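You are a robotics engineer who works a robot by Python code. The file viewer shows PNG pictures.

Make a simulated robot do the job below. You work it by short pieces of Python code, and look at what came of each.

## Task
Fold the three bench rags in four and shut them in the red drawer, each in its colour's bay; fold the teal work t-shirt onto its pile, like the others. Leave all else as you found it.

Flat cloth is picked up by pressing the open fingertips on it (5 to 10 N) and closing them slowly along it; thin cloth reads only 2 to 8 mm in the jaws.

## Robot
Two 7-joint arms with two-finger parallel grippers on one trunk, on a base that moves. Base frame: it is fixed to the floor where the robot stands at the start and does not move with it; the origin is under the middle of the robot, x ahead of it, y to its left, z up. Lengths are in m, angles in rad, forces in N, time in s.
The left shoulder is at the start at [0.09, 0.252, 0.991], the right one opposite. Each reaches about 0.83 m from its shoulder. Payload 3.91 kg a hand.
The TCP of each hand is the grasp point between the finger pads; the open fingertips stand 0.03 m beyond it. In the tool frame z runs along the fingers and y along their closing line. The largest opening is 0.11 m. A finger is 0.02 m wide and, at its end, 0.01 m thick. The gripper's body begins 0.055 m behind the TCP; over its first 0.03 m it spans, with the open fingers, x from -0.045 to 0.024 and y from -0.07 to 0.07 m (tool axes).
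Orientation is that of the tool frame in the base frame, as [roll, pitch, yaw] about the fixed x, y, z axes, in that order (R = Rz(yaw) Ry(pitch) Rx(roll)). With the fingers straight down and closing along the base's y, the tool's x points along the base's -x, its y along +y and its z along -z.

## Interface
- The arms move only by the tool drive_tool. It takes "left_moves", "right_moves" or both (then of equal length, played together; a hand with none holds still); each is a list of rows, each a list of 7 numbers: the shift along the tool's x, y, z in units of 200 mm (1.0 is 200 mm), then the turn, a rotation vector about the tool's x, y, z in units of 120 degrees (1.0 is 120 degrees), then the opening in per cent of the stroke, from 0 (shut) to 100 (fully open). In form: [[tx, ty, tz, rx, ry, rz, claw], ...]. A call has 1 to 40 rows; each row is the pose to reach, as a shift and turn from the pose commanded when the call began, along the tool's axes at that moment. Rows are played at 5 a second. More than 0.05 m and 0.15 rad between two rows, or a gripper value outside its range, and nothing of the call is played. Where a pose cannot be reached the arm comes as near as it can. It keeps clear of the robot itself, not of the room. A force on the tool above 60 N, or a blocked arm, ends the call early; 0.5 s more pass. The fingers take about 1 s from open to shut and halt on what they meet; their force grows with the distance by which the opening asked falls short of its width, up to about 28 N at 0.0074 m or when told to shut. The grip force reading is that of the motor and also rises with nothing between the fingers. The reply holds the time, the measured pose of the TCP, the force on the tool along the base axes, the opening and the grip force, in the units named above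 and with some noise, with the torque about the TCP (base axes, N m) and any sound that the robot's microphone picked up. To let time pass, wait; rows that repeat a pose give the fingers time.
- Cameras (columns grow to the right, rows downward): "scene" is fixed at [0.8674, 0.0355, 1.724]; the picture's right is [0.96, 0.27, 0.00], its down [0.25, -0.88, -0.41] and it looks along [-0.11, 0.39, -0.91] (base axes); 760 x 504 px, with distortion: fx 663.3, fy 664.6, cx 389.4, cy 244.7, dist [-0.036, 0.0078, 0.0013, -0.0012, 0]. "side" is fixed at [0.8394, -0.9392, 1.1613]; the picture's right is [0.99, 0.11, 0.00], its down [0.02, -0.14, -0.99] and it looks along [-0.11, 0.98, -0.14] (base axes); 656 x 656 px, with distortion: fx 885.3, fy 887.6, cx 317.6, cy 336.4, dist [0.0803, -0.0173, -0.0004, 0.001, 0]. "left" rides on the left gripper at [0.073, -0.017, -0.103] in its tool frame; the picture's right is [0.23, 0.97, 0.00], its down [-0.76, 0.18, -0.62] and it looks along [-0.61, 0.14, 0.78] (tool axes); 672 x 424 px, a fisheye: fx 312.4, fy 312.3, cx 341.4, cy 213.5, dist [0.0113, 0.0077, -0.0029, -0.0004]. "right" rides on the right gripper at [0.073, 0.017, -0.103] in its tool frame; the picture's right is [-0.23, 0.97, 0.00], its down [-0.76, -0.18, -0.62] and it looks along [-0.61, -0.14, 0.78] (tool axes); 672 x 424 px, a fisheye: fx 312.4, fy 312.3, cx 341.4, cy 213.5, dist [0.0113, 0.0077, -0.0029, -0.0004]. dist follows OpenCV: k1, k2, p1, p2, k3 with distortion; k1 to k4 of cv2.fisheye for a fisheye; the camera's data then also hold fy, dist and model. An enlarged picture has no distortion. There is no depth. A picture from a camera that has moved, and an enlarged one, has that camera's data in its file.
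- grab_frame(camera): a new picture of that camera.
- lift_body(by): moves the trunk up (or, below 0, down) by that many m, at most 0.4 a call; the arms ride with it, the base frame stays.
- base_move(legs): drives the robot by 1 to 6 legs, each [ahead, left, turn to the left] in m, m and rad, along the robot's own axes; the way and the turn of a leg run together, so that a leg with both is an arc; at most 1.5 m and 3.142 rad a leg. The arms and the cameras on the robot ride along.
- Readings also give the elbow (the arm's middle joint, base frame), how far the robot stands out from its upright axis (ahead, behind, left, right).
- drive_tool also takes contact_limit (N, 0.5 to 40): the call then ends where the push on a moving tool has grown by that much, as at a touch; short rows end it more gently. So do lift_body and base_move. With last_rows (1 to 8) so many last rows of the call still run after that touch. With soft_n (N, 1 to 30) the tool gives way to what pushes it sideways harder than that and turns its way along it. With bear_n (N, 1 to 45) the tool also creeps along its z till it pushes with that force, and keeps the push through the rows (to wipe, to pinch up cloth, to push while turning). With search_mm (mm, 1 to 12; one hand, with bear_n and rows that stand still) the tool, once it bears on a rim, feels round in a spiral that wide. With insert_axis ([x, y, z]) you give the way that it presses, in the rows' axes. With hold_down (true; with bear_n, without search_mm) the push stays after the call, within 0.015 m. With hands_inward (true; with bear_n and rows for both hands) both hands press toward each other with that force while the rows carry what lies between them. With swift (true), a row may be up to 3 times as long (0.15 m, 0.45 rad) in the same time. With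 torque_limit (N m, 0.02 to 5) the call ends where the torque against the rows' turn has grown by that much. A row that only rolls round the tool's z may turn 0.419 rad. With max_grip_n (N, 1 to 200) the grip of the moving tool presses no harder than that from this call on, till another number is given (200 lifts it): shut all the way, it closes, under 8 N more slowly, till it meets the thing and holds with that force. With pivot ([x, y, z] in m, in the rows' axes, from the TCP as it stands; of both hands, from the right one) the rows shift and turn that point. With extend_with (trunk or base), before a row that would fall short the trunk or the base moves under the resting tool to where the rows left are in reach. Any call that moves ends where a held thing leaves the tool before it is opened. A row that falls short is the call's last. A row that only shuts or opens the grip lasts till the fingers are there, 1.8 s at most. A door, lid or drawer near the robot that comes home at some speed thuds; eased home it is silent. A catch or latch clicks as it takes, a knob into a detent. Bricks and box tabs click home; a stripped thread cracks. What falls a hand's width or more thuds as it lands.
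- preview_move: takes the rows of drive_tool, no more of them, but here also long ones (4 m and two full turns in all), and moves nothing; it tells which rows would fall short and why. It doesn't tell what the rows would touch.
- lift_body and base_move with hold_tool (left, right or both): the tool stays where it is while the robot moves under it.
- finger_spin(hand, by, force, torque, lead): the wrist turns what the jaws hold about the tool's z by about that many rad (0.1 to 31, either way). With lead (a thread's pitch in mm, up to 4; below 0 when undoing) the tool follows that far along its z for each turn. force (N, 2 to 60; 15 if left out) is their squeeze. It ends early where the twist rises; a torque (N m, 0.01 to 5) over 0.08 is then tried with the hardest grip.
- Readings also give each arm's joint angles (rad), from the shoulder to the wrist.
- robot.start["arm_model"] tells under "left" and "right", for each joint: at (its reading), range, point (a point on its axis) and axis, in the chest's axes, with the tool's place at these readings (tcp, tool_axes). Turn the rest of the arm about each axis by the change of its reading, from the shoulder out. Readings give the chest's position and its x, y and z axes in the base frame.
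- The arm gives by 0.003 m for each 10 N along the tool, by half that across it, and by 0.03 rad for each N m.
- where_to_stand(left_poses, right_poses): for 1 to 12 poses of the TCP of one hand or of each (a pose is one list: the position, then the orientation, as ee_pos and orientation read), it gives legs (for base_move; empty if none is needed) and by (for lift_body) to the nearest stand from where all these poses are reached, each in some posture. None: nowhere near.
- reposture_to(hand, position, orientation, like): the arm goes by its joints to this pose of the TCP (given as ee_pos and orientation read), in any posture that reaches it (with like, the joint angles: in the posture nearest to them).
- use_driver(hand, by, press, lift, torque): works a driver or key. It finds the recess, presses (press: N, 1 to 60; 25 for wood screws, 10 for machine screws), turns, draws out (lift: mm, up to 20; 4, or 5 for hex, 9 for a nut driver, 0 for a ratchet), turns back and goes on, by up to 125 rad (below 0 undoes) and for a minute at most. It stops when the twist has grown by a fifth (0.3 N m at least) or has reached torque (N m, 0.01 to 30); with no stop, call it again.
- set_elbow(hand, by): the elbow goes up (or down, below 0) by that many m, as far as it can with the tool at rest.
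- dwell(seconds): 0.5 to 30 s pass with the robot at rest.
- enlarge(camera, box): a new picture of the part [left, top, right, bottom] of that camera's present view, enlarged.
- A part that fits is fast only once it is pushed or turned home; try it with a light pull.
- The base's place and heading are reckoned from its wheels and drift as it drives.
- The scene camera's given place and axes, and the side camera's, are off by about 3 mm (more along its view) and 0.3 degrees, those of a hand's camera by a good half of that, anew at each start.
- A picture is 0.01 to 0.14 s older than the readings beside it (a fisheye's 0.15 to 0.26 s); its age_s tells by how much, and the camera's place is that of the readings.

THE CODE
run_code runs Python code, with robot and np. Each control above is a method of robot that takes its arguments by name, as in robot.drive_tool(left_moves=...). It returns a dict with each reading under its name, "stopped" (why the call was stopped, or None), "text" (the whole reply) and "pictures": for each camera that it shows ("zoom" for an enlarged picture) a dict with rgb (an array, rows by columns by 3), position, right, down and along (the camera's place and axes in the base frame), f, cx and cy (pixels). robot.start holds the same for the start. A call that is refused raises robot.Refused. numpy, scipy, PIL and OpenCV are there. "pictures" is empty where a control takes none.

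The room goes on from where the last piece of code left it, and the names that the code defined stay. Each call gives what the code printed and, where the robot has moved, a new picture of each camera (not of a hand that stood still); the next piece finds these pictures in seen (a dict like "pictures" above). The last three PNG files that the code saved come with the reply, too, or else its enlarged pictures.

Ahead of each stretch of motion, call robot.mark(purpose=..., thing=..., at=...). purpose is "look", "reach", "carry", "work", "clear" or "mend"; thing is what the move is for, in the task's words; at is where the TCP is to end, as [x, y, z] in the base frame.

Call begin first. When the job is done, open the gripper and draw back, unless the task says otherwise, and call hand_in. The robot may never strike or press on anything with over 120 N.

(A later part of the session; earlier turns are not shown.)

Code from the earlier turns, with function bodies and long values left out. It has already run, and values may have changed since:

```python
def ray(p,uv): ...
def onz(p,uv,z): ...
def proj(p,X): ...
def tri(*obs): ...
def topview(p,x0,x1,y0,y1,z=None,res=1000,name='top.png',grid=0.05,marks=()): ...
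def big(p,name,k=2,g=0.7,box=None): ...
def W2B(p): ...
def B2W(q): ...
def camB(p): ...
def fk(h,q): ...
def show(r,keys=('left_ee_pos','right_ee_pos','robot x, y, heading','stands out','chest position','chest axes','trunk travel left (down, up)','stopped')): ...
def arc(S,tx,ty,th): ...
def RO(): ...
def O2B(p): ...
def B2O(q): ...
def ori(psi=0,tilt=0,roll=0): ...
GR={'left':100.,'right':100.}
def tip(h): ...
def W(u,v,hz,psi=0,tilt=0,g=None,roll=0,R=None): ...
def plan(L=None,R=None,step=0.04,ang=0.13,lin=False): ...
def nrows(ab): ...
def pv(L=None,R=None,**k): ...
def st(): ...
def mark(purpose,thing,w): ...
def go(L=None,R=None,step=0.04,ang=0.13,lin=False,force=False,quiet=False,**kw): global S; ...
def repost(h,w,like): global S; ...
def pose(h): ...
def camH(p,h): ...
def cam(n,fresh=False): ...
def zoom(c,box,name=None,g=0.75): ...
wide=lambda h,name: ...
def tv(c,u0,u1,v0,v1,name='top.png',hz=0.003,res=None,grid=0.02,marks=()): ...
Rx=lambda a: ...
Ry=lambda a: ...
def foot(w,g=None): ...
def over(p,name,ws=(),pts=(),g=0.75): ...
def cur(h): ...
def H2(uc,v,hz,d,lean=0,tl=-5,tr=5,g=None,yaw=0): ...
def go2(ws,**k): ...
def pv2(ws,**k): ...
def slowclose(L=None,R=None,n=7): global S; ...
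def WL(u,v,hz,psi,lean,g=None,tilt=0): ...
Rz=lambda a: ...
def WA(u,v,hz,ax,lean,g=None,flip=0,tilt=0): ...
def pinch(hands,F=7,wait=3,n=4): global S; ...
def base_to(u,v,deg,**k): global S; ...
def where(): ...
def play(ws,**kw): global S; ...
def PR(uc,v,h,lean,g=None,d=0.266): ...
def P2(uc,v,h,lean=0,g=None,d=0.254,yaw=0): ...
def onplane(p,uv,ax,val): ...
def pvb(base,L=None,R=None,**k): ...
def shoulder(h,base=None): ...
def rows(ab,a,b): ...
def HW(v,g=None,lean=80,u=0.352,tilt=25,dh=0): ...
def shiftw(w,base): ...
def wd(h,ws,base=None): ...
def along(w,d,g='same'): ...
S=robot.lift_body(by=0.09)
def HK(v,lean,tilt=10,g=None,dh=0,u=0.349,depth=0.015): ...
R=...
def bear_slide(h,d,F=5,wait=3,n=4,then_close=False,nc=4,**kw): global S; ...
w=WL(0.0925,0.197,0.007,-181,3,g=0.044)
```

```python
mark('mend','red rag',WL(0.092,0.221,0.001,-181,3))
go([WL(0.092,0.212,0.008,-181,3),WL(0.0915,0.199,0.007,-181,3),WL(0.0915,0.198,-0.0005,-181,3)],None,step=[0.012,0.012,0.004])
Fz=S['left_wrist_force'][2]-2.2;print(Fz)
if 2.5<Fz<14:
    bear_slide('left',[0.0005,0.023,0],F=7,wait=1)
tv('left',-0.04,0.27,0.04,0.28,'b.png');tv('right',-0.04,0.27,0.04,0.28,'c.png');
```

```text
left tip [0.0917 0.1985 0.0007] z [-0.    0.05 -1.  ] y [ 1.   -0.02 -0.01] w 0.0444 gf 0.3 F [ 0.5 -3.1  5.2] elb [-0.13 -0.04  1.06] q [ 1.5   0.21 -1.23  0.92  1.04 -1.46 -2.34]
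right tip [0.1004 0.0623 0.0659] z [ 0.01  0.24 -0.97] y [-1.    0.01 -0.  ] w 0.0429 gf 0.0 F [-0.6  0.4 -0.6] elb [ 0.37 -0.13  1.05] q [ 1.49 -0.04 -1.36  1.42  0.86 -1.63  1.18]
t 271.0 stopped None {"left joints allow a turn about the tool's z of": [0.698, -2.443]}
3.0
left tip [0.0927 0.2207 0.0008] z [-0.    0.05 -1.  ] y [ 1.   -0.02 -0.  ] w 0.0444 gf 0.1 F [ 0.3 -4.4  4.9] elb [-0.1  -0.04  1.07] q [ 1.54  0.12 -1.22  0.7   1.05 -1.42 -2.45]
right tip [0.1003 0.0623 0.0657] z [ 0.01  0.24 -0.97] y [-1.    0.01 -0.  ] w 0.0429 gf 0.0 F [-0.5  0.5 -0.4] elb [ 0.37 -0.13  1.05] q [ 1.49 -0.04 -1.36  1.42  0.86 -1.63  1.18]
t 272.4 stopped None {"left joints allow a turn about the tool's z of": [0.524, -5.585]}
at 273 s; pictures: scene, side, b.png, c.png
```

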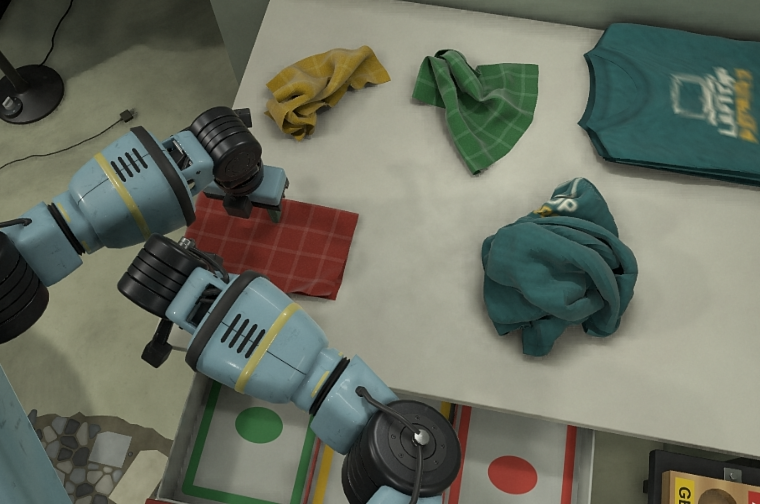

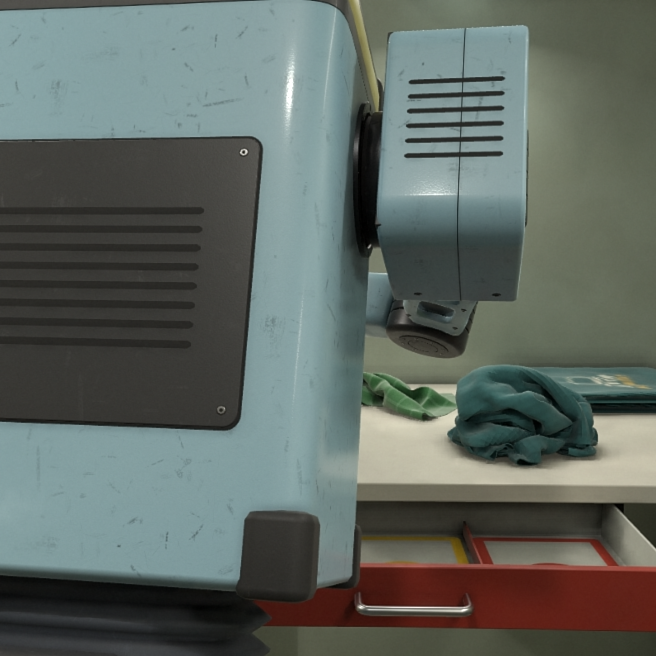

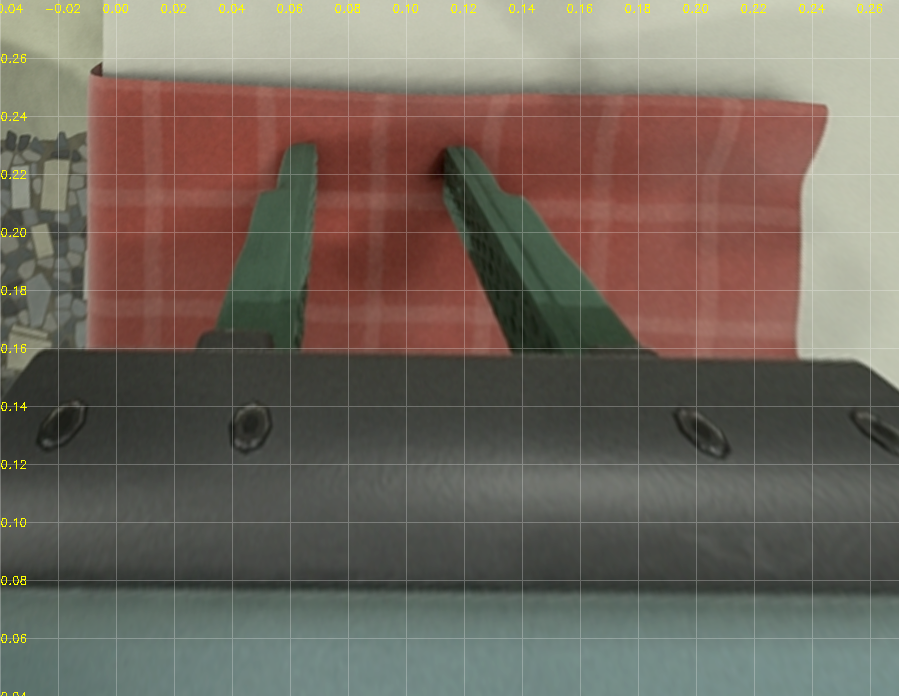

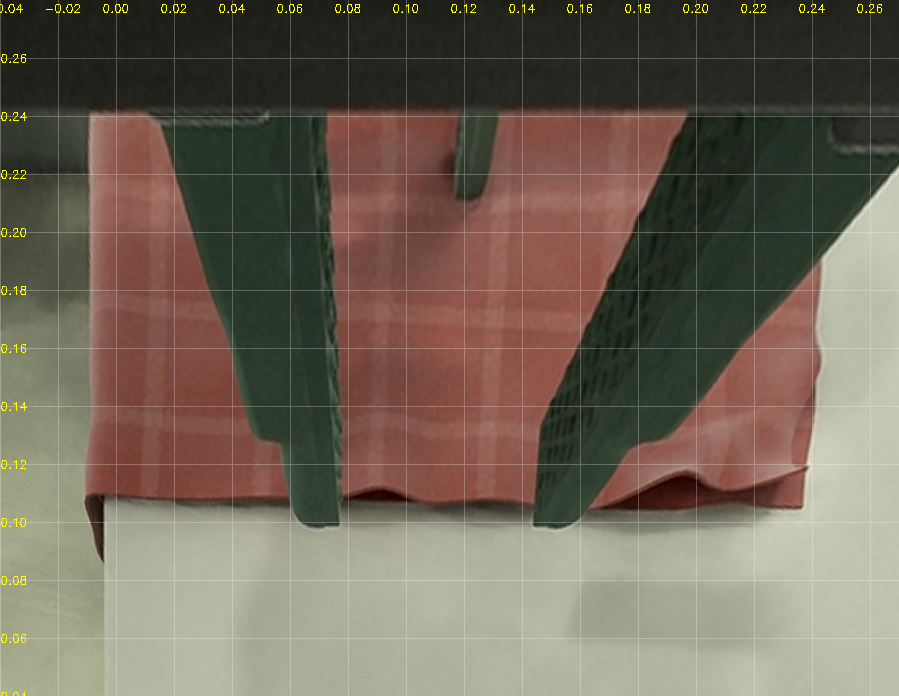

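```python
w=WL(0.092,0.236,0.001,-181,5)
mark('reach','red rag',w)
go([WL(0.0925,0.223,0.009,-181,4),WL(0.092,0.235,0.009,-181,5),w],None,step=[0.012,0.012,0.005],quiet=True)
mark('work','red rag',w)
pinch(['left'],F=10,wait=2)
zoom('right',[230,70,450,270],'a');tv('left',-0.04,0.27,0.04,0.28,'b.png');tv('right',-0.04,0.27,0.04,0.28,'c.png');
```

```text
left tip [0.0927 0.2371 0.001 ] z [ 0.01  0.09 -1.  ] y [ 1.   -0.02  0.  ] w 0.0058 gf 4.4 F [ 0.7 -4.2  9.5] elb [-0.09 -0.04  1.07] q [ 1.56  0.09 -1.2   0.6   1.04 -1.36 -2.5 ]
right tip [0.1006 0.0616 0.0666] z [ 0.01  0.24 -0.97] y [-1.    0.01 -0.  ] w 0.0429 gf 0.1 F [-0.8  0.4 -0.4] elb [ 0.37 -0.13  1.05] q [ 1.49 -0.04 -1.36  1.42  0.86 -1.63  1.18]
t 281.8 stopped None {'left_mean force': [1.04, -3.89, 9.48], 'right_mean force': [-0.72, 0.35, -0.46], "left joints allow a turn about the tool's z of": [0.524, -5.585]}
at 282 s; pictures: scene, left, side, a.png, b.png, c.png
```

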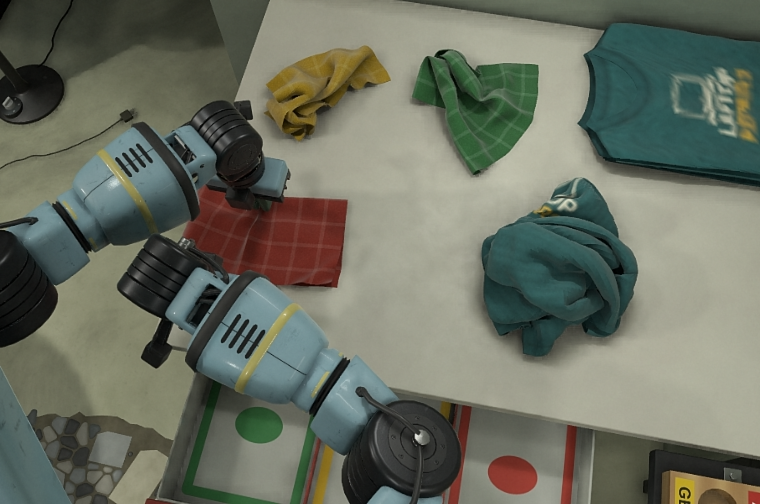

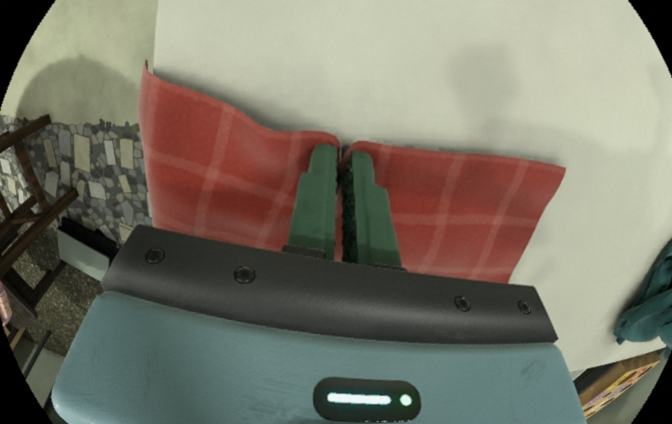

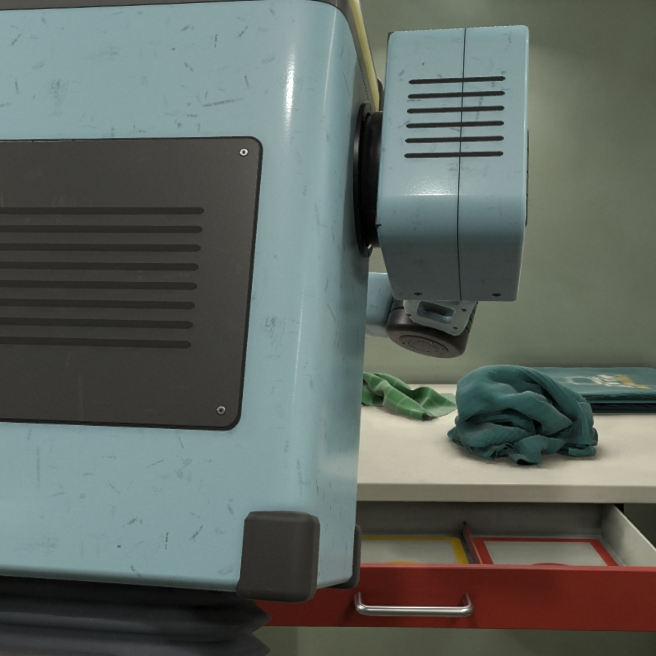

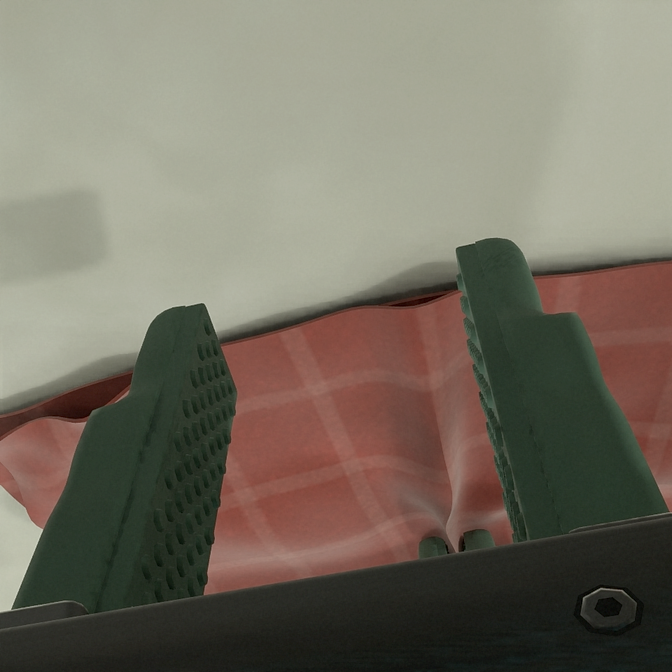

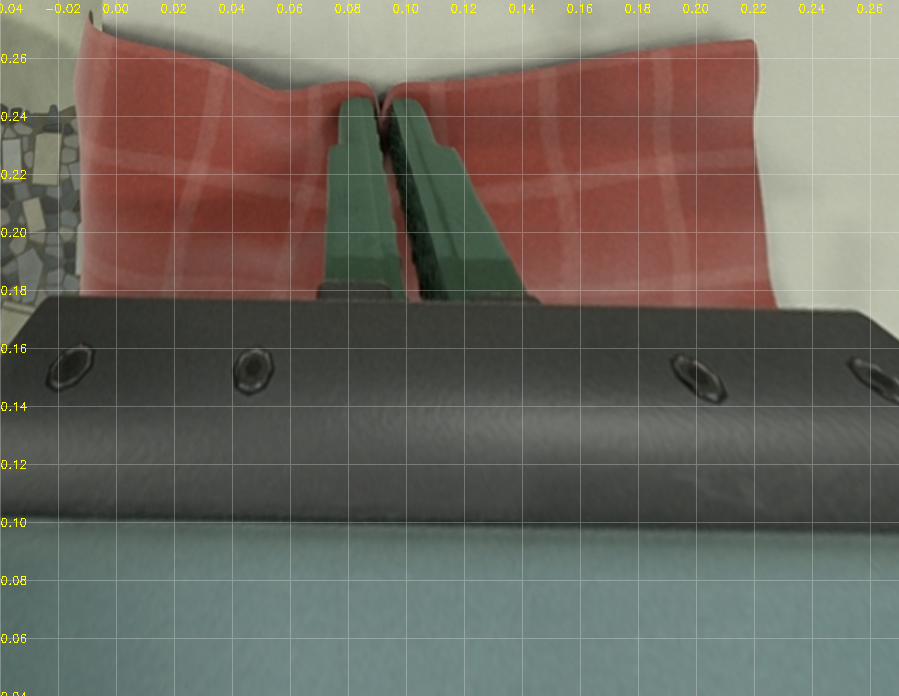

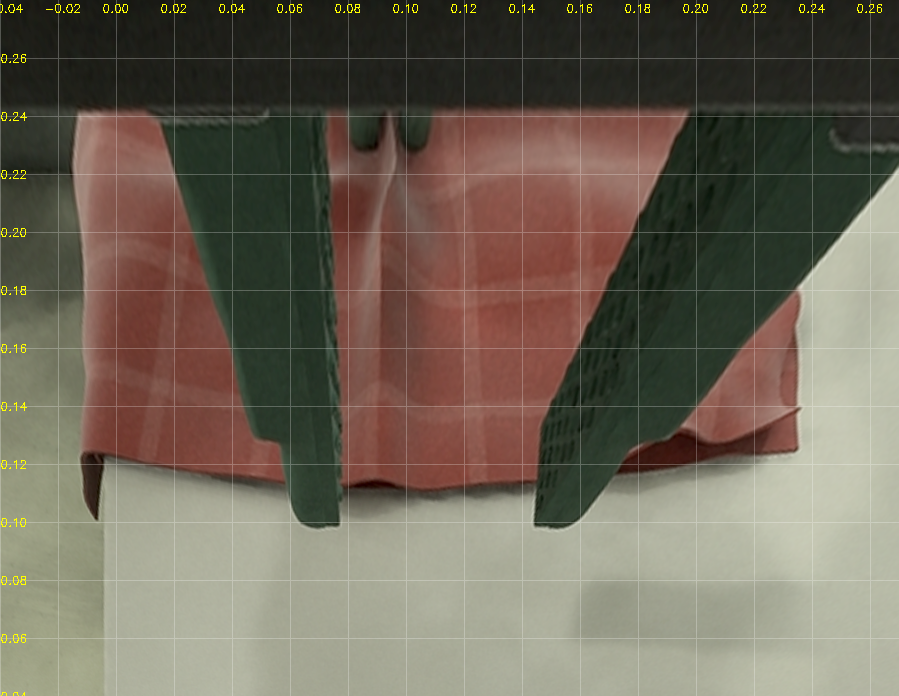

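```python
w=WL(0.0895,0.1255,0.003,0,10,g=0.044)
R=[WL(0.09,0.105,0.035,0,11),WL(0.0895,0.1245,0.012,0,10),w]
print(pv(None,R))
mark('reach','red rag',w)
go(None,R,step=[0.03,0.02,0.006],quiet=True)
mark('work','red rag',w)
pinch(['right'],F=10,wait=2)
zoom('right',[260,70,420,200],'a');
```

```text
(4, 'right hand would fall short: row 2, 3, 4 (row 2: the arm would meet the other arm; short by 0.015 m and 0.017 rad; the last pose is in reach with the trunk moved by -0.2 m; with extend_with the robot looks for a place from which the rows are in reach)')
PREVIEW right hand would fall short: row 2, 3, 4, 5 (row 2: the arm would meet the other arm; short by 0.007 m and 0.0 rad; the last pose is in reach with the trunk moved by -0.2 m; with extend_with the robot looks for a place from which the rows are in reach)
Traceback (most recent call last):
  File "code118", line 5, in <module>
    go(None,R,step=[0.03,0.02,0.006],quiet=True)
    ~~^^^^^^^^^^^^^^^^^^^^^^^^^^^^^^^^^^^^^^^^^^
  File "code15", line 9, in go
    if not force: raise RuntimeError('not in reach')
                  ^^^^^^^^^^^^^^^^^^^^^^^^^^^^^^^^^^
RuntimeError: not in reach
at 282 s; pictures: scene, side
```

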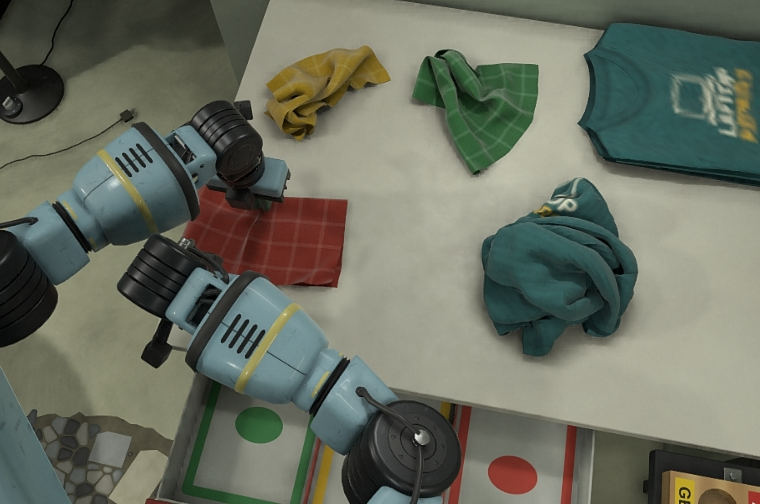

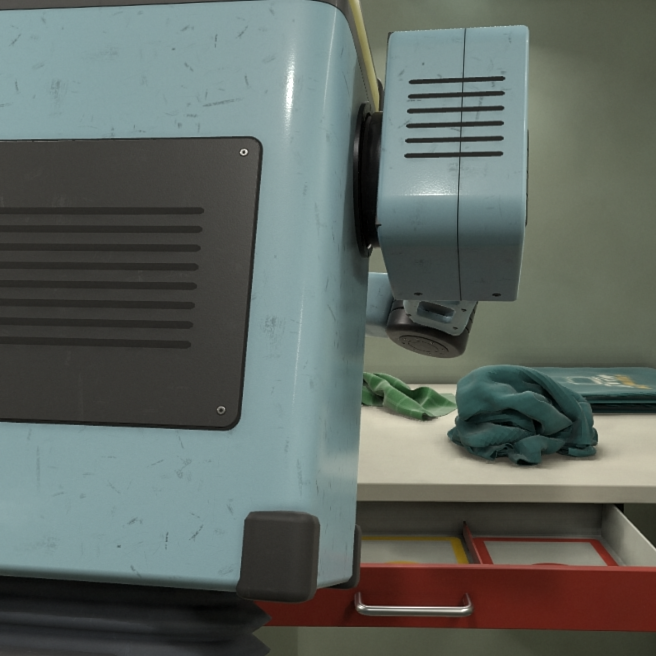

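```python
for ln in(13,16,19,22):
    R=[WL(0.09,0.105,0.035,0,ln+2),WL(0.0895,0.1245,0.012,0,ln),WL(0.0895,0.1255,0.002,0,ln,g=0.044)]
    print(ln,pv(None,R,step=[0.03,0.02,0.006])[1][:160])
```

```text
13 right hand would fall short: row 3, 4, 5, 6 (row 3: the arm would meet the other arm; short by 0.005 m and 0.0 rad; the last pose is in reach with the trunk mov
16 every row is in reach
19 every row is in reach
22 every row is in reach
at 282 s; pictures: scene, side
```

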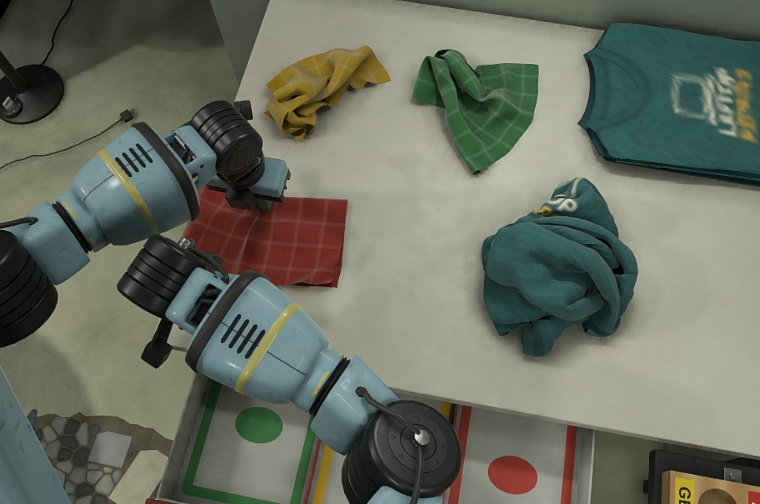

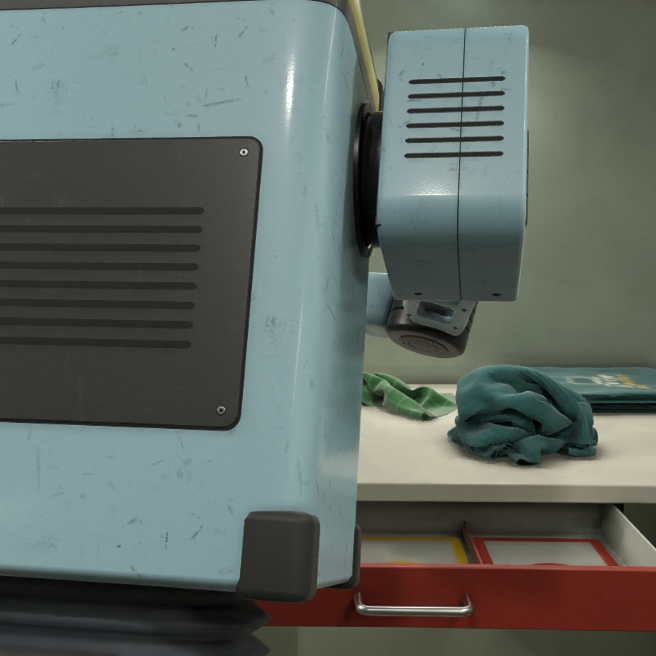

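```python
w=WL(0.0895,0.129,0.006,0,17,g=0.044)
R=[WL(0.09,0.108,0.04,0,18),WL(0.0895,0.127,0.015,0,17),w]
mark('reach','red rag',w)
go(None,R,step=[0.03,0.02,0.006],quiet=True)
mark('work','red rag',w)
pinch(['right'],F=10,wait=2)
zoom('right',[260,70,420,200],'a');
```

```text
left tip [0.0928 0.237  0.001 ] z [ 0.01  0.09 -1.  ] y [ 1.   -0.02  0.  ] w 0.0055 gf 3.5 F [ 0.7 -3.2 10. ] elb [-0.09 -0.04  1.07] q [ 1.56  0.08 -1.2   0.6   1.04 -1.36 -2.5 ]
right tip [0.0888 0.13   0.0068] z [-0.    0.29 -0.96] y [-1. -0.  0.] w 0.0061 gf 3.1 F [-0.7  0.2 10.6] elb [ 0.32 -0.14  1.03] q [ 1.42 -0.19 -1.31  0.98  0.72 -1.38  0.95]
t 290.8 stopped None {'left_mean force': [1.04, -3.01, 10.24], 'right_mean force': [-0.47, 0.07, 10.21], "right joints allow a turn about the tool's z of": [1.92, -3.491]}
at 291 s; pictures: scene, right, side, a.png
```

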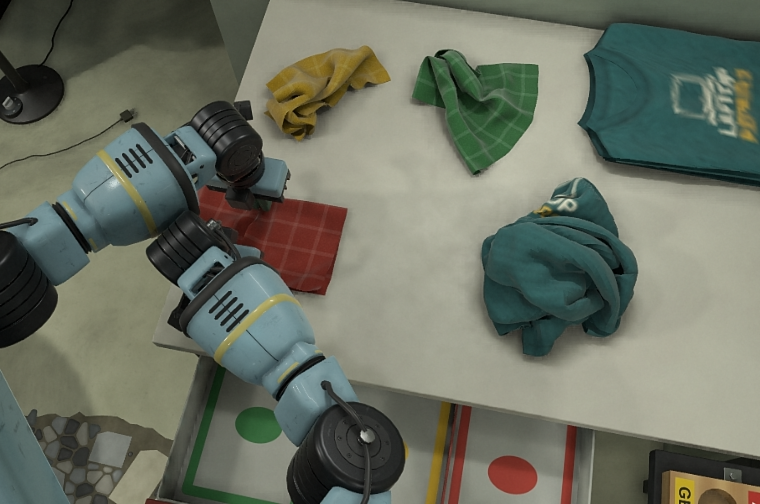

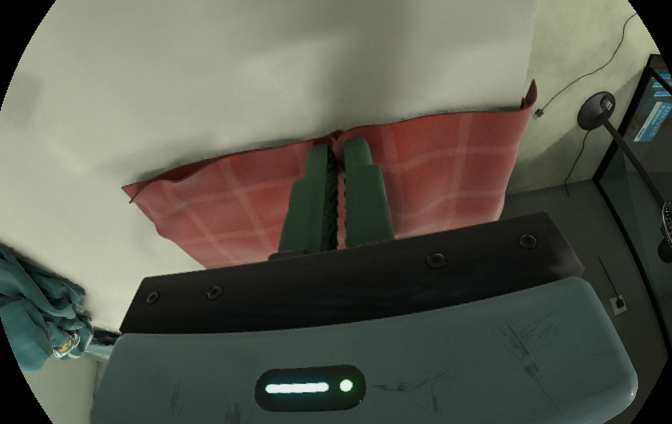

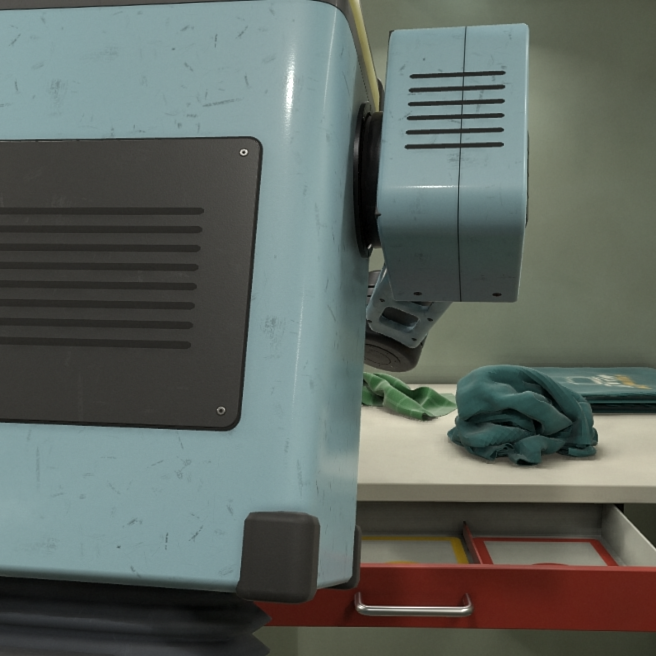

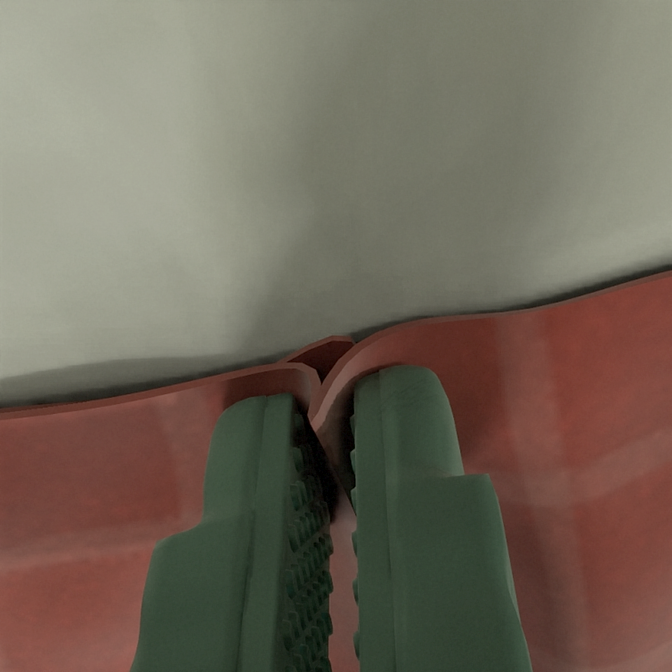

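```python
def ease(hands,d=0.004,n=2):
    global S
    S=robot.drive_tool(**{h+'_moves':[[0,0,-d/0.2,0,0,0,0]]*n for h in hands});st()
ease(['left','right'],0.005)
zoom('right',[260,70,420,200],'a');zoom('left',[270,90,420,210],'b');
```

```text
left tip [0.0918 0.2366 0.0021] z [-0.    0.09 -1.  ] y [ 1.   -0.01 -0.01] w 0.0032 gf 28.1 F [ 0.7 -3.9  2.1] elb [-0.09 -0.03  1.07] q [ 1.56  0.09 -1.21  0.62  1.03 -1.38 -2.48]
right tip [0.0893 0.1291 0.0074] z [-0.    0.29 -0.96] y [-1. -0.  0.] w 0.0023 gf 28.4 F [-1.2  0.6  1.5] elb [ 0.32 -0.14  1.03] q [ 1.42 -0.18 -1.31  1.    0.72 -1.39  0.96]
t 292.1 stopped None {"left joints allow a turn about the tool's z of": [0.524, -0.698], "right joints allow a turn about the tool's z of": [1.92, -3.491]}
at 292 s; pictures: scene, right, side, a.png, b.png
```

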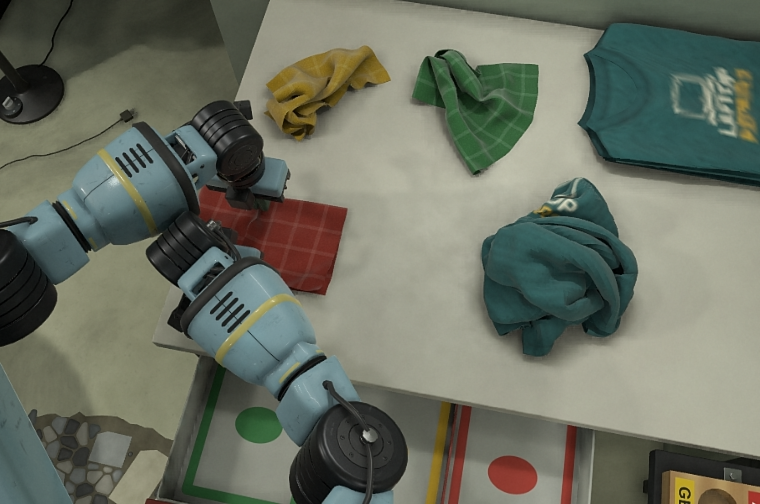

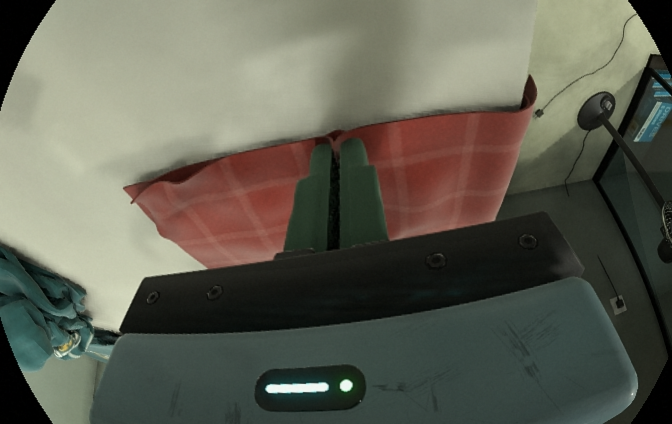

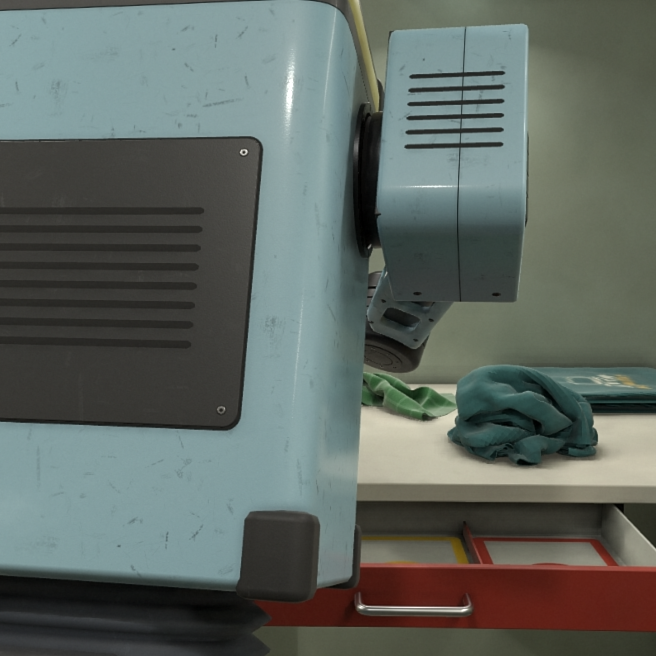

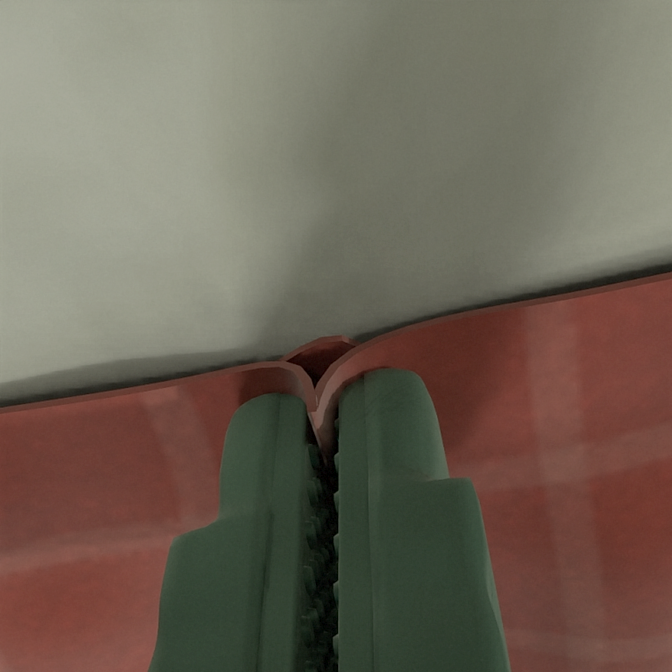

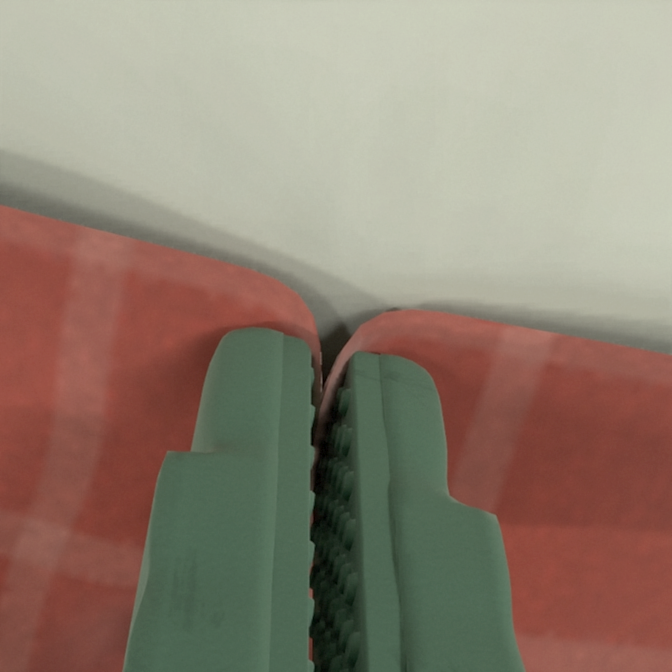

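```python
R=[WL(0.0895,0.14,0.011,0,21),WL(0.090,0.156,0.012,0,25)]
print(pv(None,R))
mark('mend','red rag',R[-1])
go(None,R,step=0.012)
zoom('right',[230,20,450,220],'a');tv('right',-0.0,0.2,0.06,0.22,'c.png');
```

```text
(2, 'every row is in reach')
left tip [0.0919 0.2367 0.0018] z [-0.    0.09 -1.  ] y [ 1.   -0.01 -0.01] w 0.0032 gf 27.7 F [ 0.4 -3.7  3.1] elb [-0.09 -0.03  1.07] q [ 1.56  0.09 -1.21  0.61  1.03 -1.38 -2.48]
right tip [0.0898 0.1557 0.0111] z [-0.    0.42 -0.91] y [-1.  0.  0.] w 0.0023 gf 28.0 F [-1.1  0.2 -0.3] elb [ 0.32 -0.14  1.03] q [ 1.42 -0.18 -1.34  1.    0.61 -1.3   1.  ]
t 293.2 stopped None {"right joints allow a turn about the tool's z of": [1.745, -2.967]}
at 293 s; pictures: scene, right, side, a.png, c.png
```

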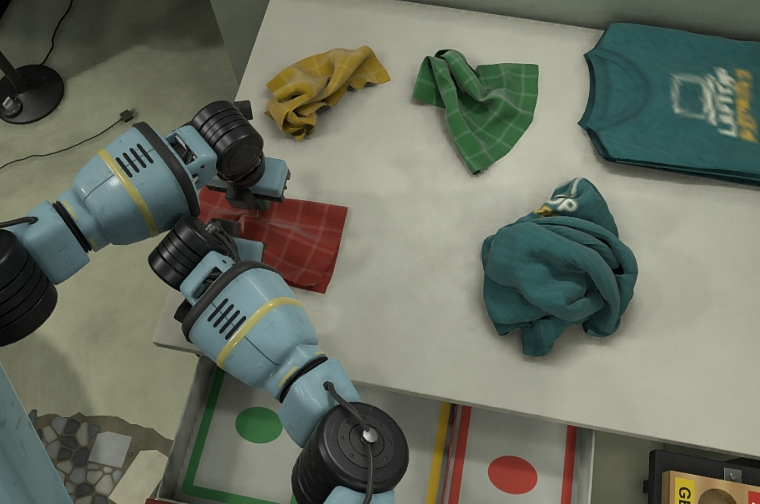

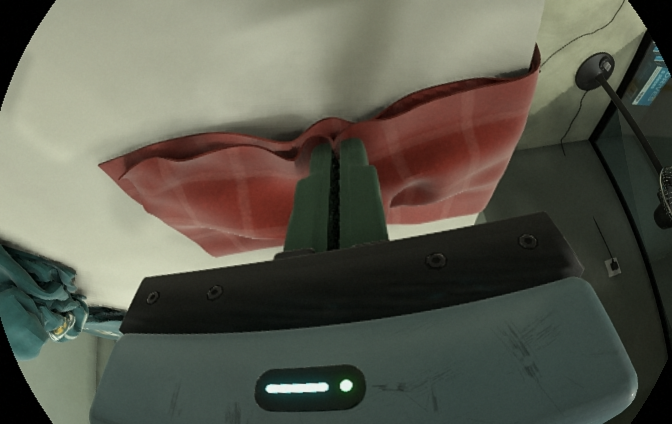

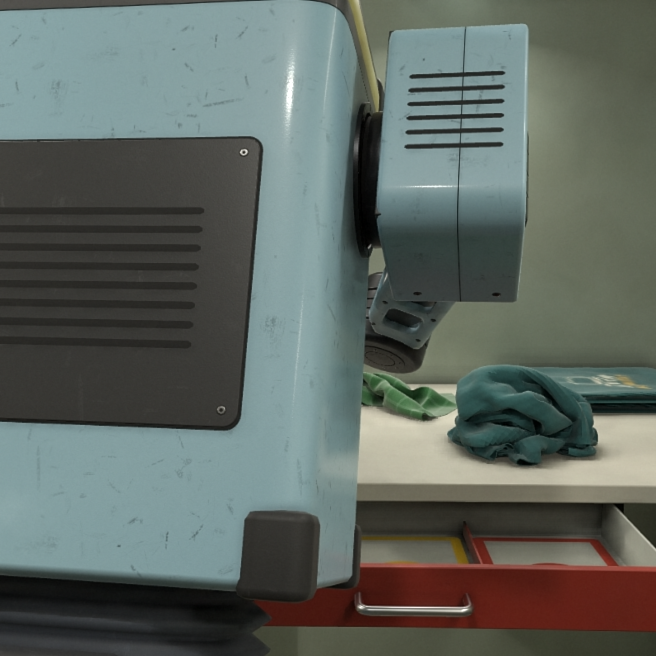

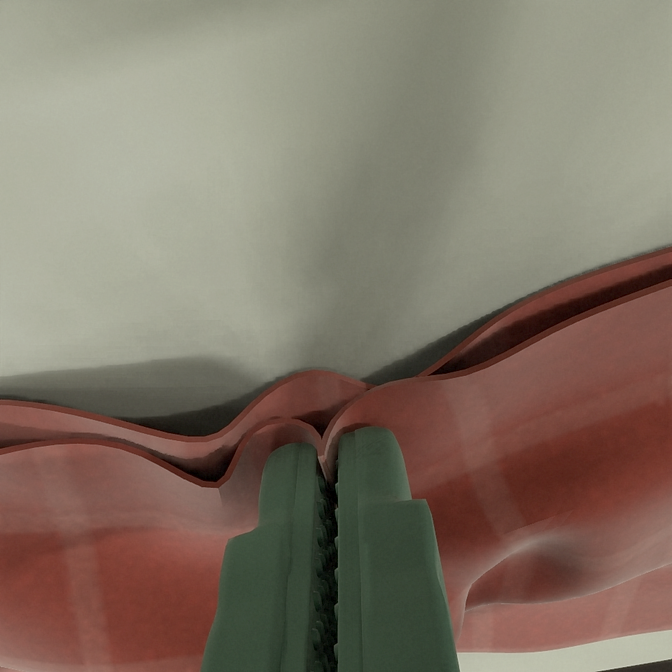

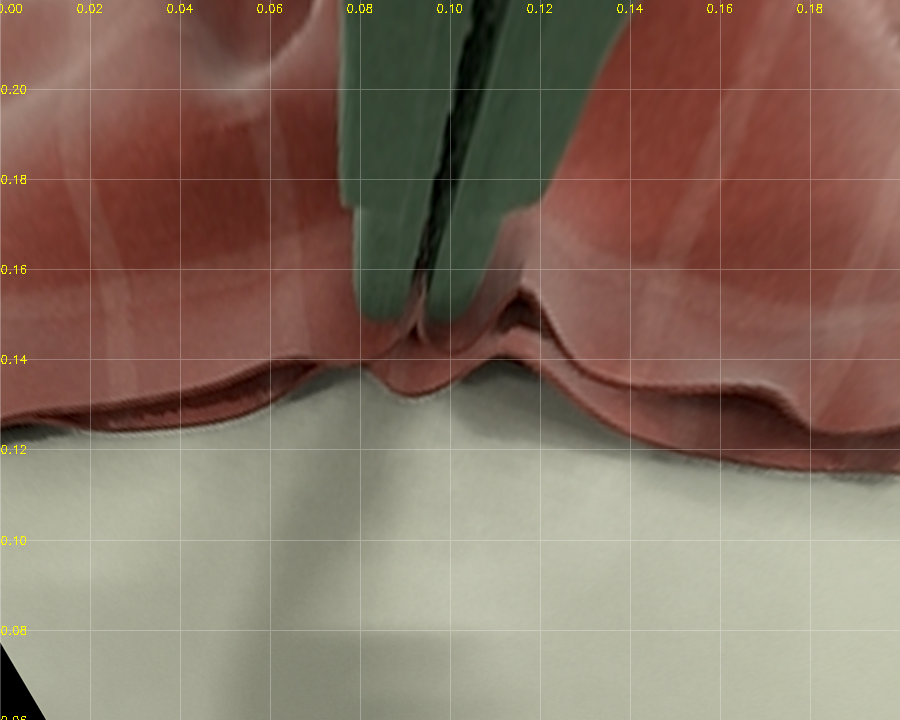

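```python
R=[WL(0.0895,0.145,0.022,0,23),WL(0.0895,0.134,0.032,0,21)]
mark('mend','red rag',R[-1])
go(None,R,step=0.012)
zoom('right',[230,20,450,220],'a');tv('right',-0.0,0.2,0.06,0.22,'c.png');
```

```text
left tip [0.0918 0.2365 0.0017] z [-0.    0.09 -1.  ] y [ 1.   -0.01 -0.01] w 0.0032 gf 28.5 F [ 0.3 -4.   4.2] elb [-0.09 -0.04  1.07] q [ 1.56  0.09 -1.21  0.61  1.03 -1.38 -2.48]
right tip [0.0901 0.1342 0.0317] z [ 0.    0.36 -0.93] y [-1.  0.  0.] w 0.0023 gf 28.3 F [-0.8  0.7 -0.7] elb [ 0.33 -0.14  1.04] q [ 1.44 -0.15 -1.31  1.1   0.66 -1.42  1.01]
t 294.5 stopped None {"right joints allow a turn about the tool's z of": [1.396, -3.142]}
at 294 s; pictures: scene, right, side, a.png, c.png
```

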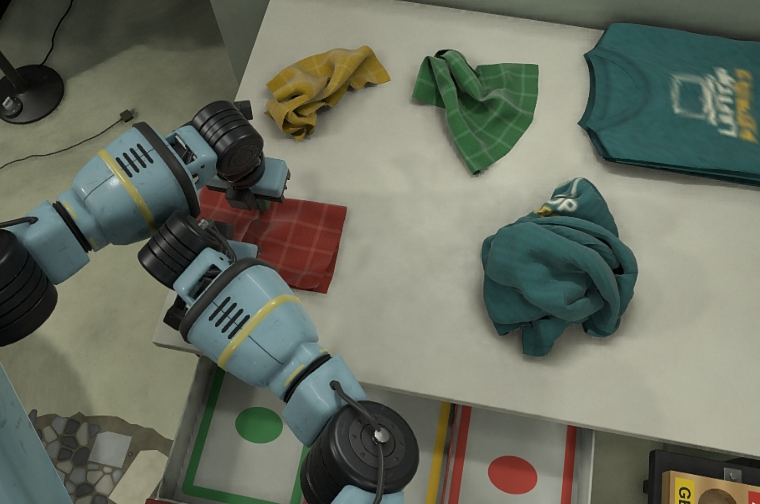

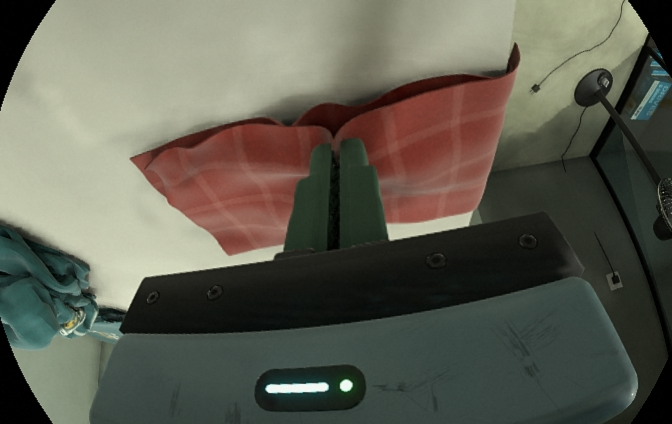

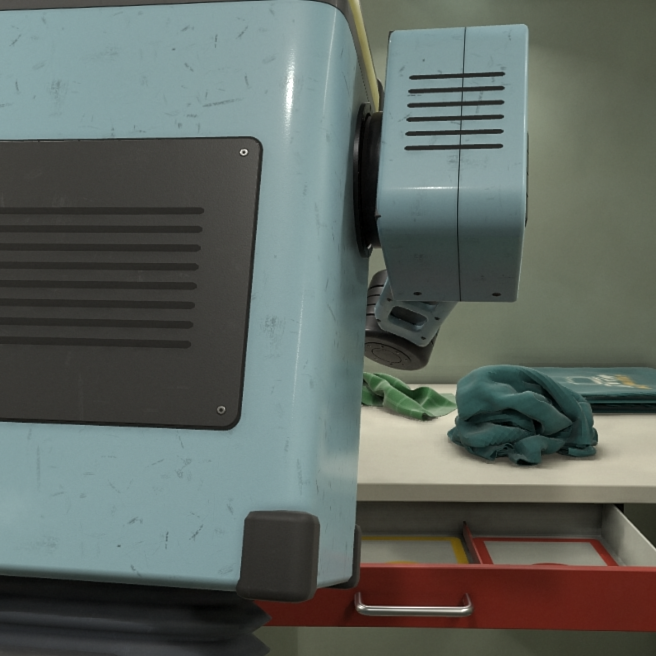

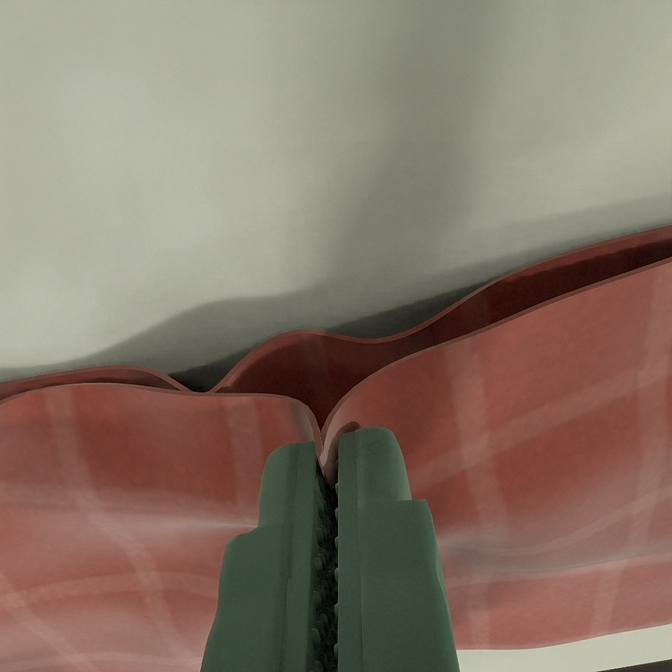

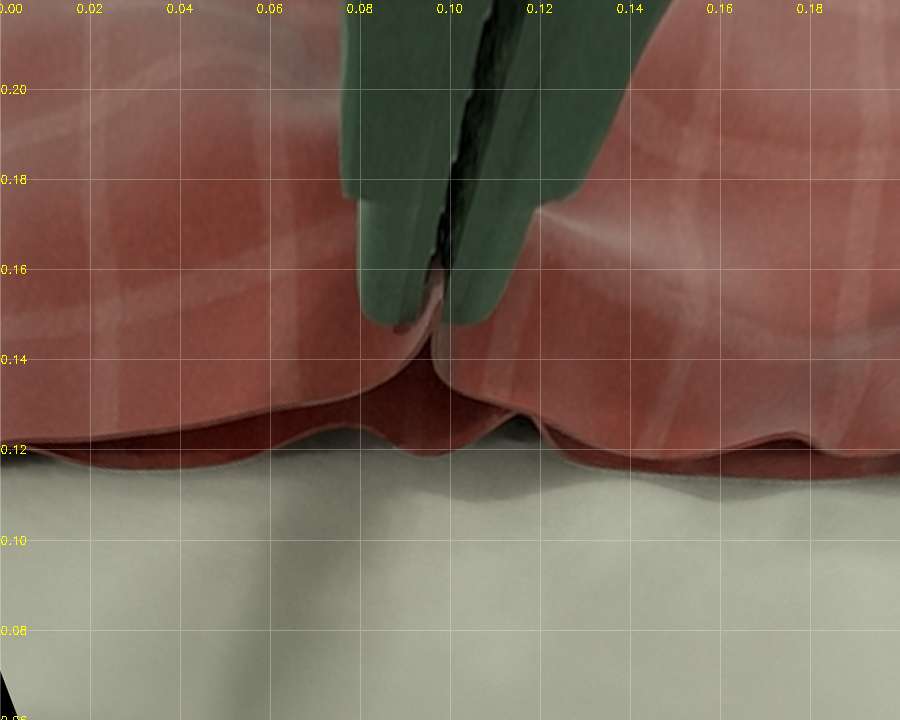

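```python
R=[WL(0.091,0.135,0.019,0,20),WL(0.093,0.136,0.019,0,20,g=0.066),WL(0.0935,0.138,0.006,0,20,g=0.066)]
mark('mend','red rag',R[-1])
go(None,R,step=[0.012,0.012,0.005])
zoom('right',[230,20,450,220],'b')
pinch(['right'],F=8,wait=2,n=4);ease(['right'],0.004)
zoom('right',[260,70,420,200],'a');
```

```text
left tip [0.0917 0.2361 0.0016] z [-0.    0.09 -1.  ] y [ 1.   -0.01 -0.01] w 0.0032 gf 27.4 F [ 0.5 -3.5  4.5] elb [-0.08 -0.04  1.07] q [ 1.56  0.09 -1.21  0.61  1.03 -1.37 -2.48]
right tip [0.093  0.1379 0.0098] z [ 0.01  0.34 -0.94] y [-1.    0.   -0.01] w 0.0655 gf 0.5 F [-0.3  0.   8.3] elb [ 0.32 -0.14  1.03] q [ 1.42 -0.18 -1.31  1.01  0.65 -1.38  0.97]
t 296.8 stopped None {"right joints allow a turn about the tool's z of": [1.92, -3.491]}
left tip [0.0917 0.2363 0.0017] z [-0.    0.09 -1.  ] y [ 1.   -0.01 -0.01] w 0.0032 gf 28.2 F [ 0.6 -3.9  3.7] elb [-0.08 -0.04  1.07] q [ 1.56  0.09 -1.21  0.61  1.03 -1.37 -2.48]
right tip [0.0938 0.1385 0.0102] z [ 0.01  0.34 -0.94] y [-1.   -0.   -0.01] w 0.011 gf 26.1 F [0.4 0.2 7.6] elb [ 0.32 -0.14  1.03] q [ 1.41 -0.18 -1.31  1.01  0.65 -1.38  0.97]
t 299.8 stopped None {'left_mean force': [1.16, -3.94, 4.07], 'right_mean force': [0.6, 0.29, 8.32], "right joints allow a turn about the tool's z of": [1.92, -3.491]}
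left tip [0.0916 0.2366 0.0017] z [-0.    0.09 -1.  ] y [ 1.   -0.01 -0.01] w 0.0032 gf 27.5 F [ 0.6 -4.1  3.9] elb [-0.08 -0.03  1.07] q [ 1.56  0.09 -1.21  0.61  1.03 -1.38 -2.48]
right tip [0.0929 0.1365 0.0106] z [ 0.01  0.34 -0.94] y [-1.   -0.   -0.01] w 0.011 gf 25.7 F [-0.4  1.2  2.6] elb [ 0.32 -0.14  1.03] q [ 1.41 -0.17 -1.31  1.03  0.65 -1.38  0.98]
t 300.3 stopped None {"right joints allow a turn about the tool's z of": [1.92, -3.491]}
at 300 s; pictures: scene, right, side, b.png, a.png
```

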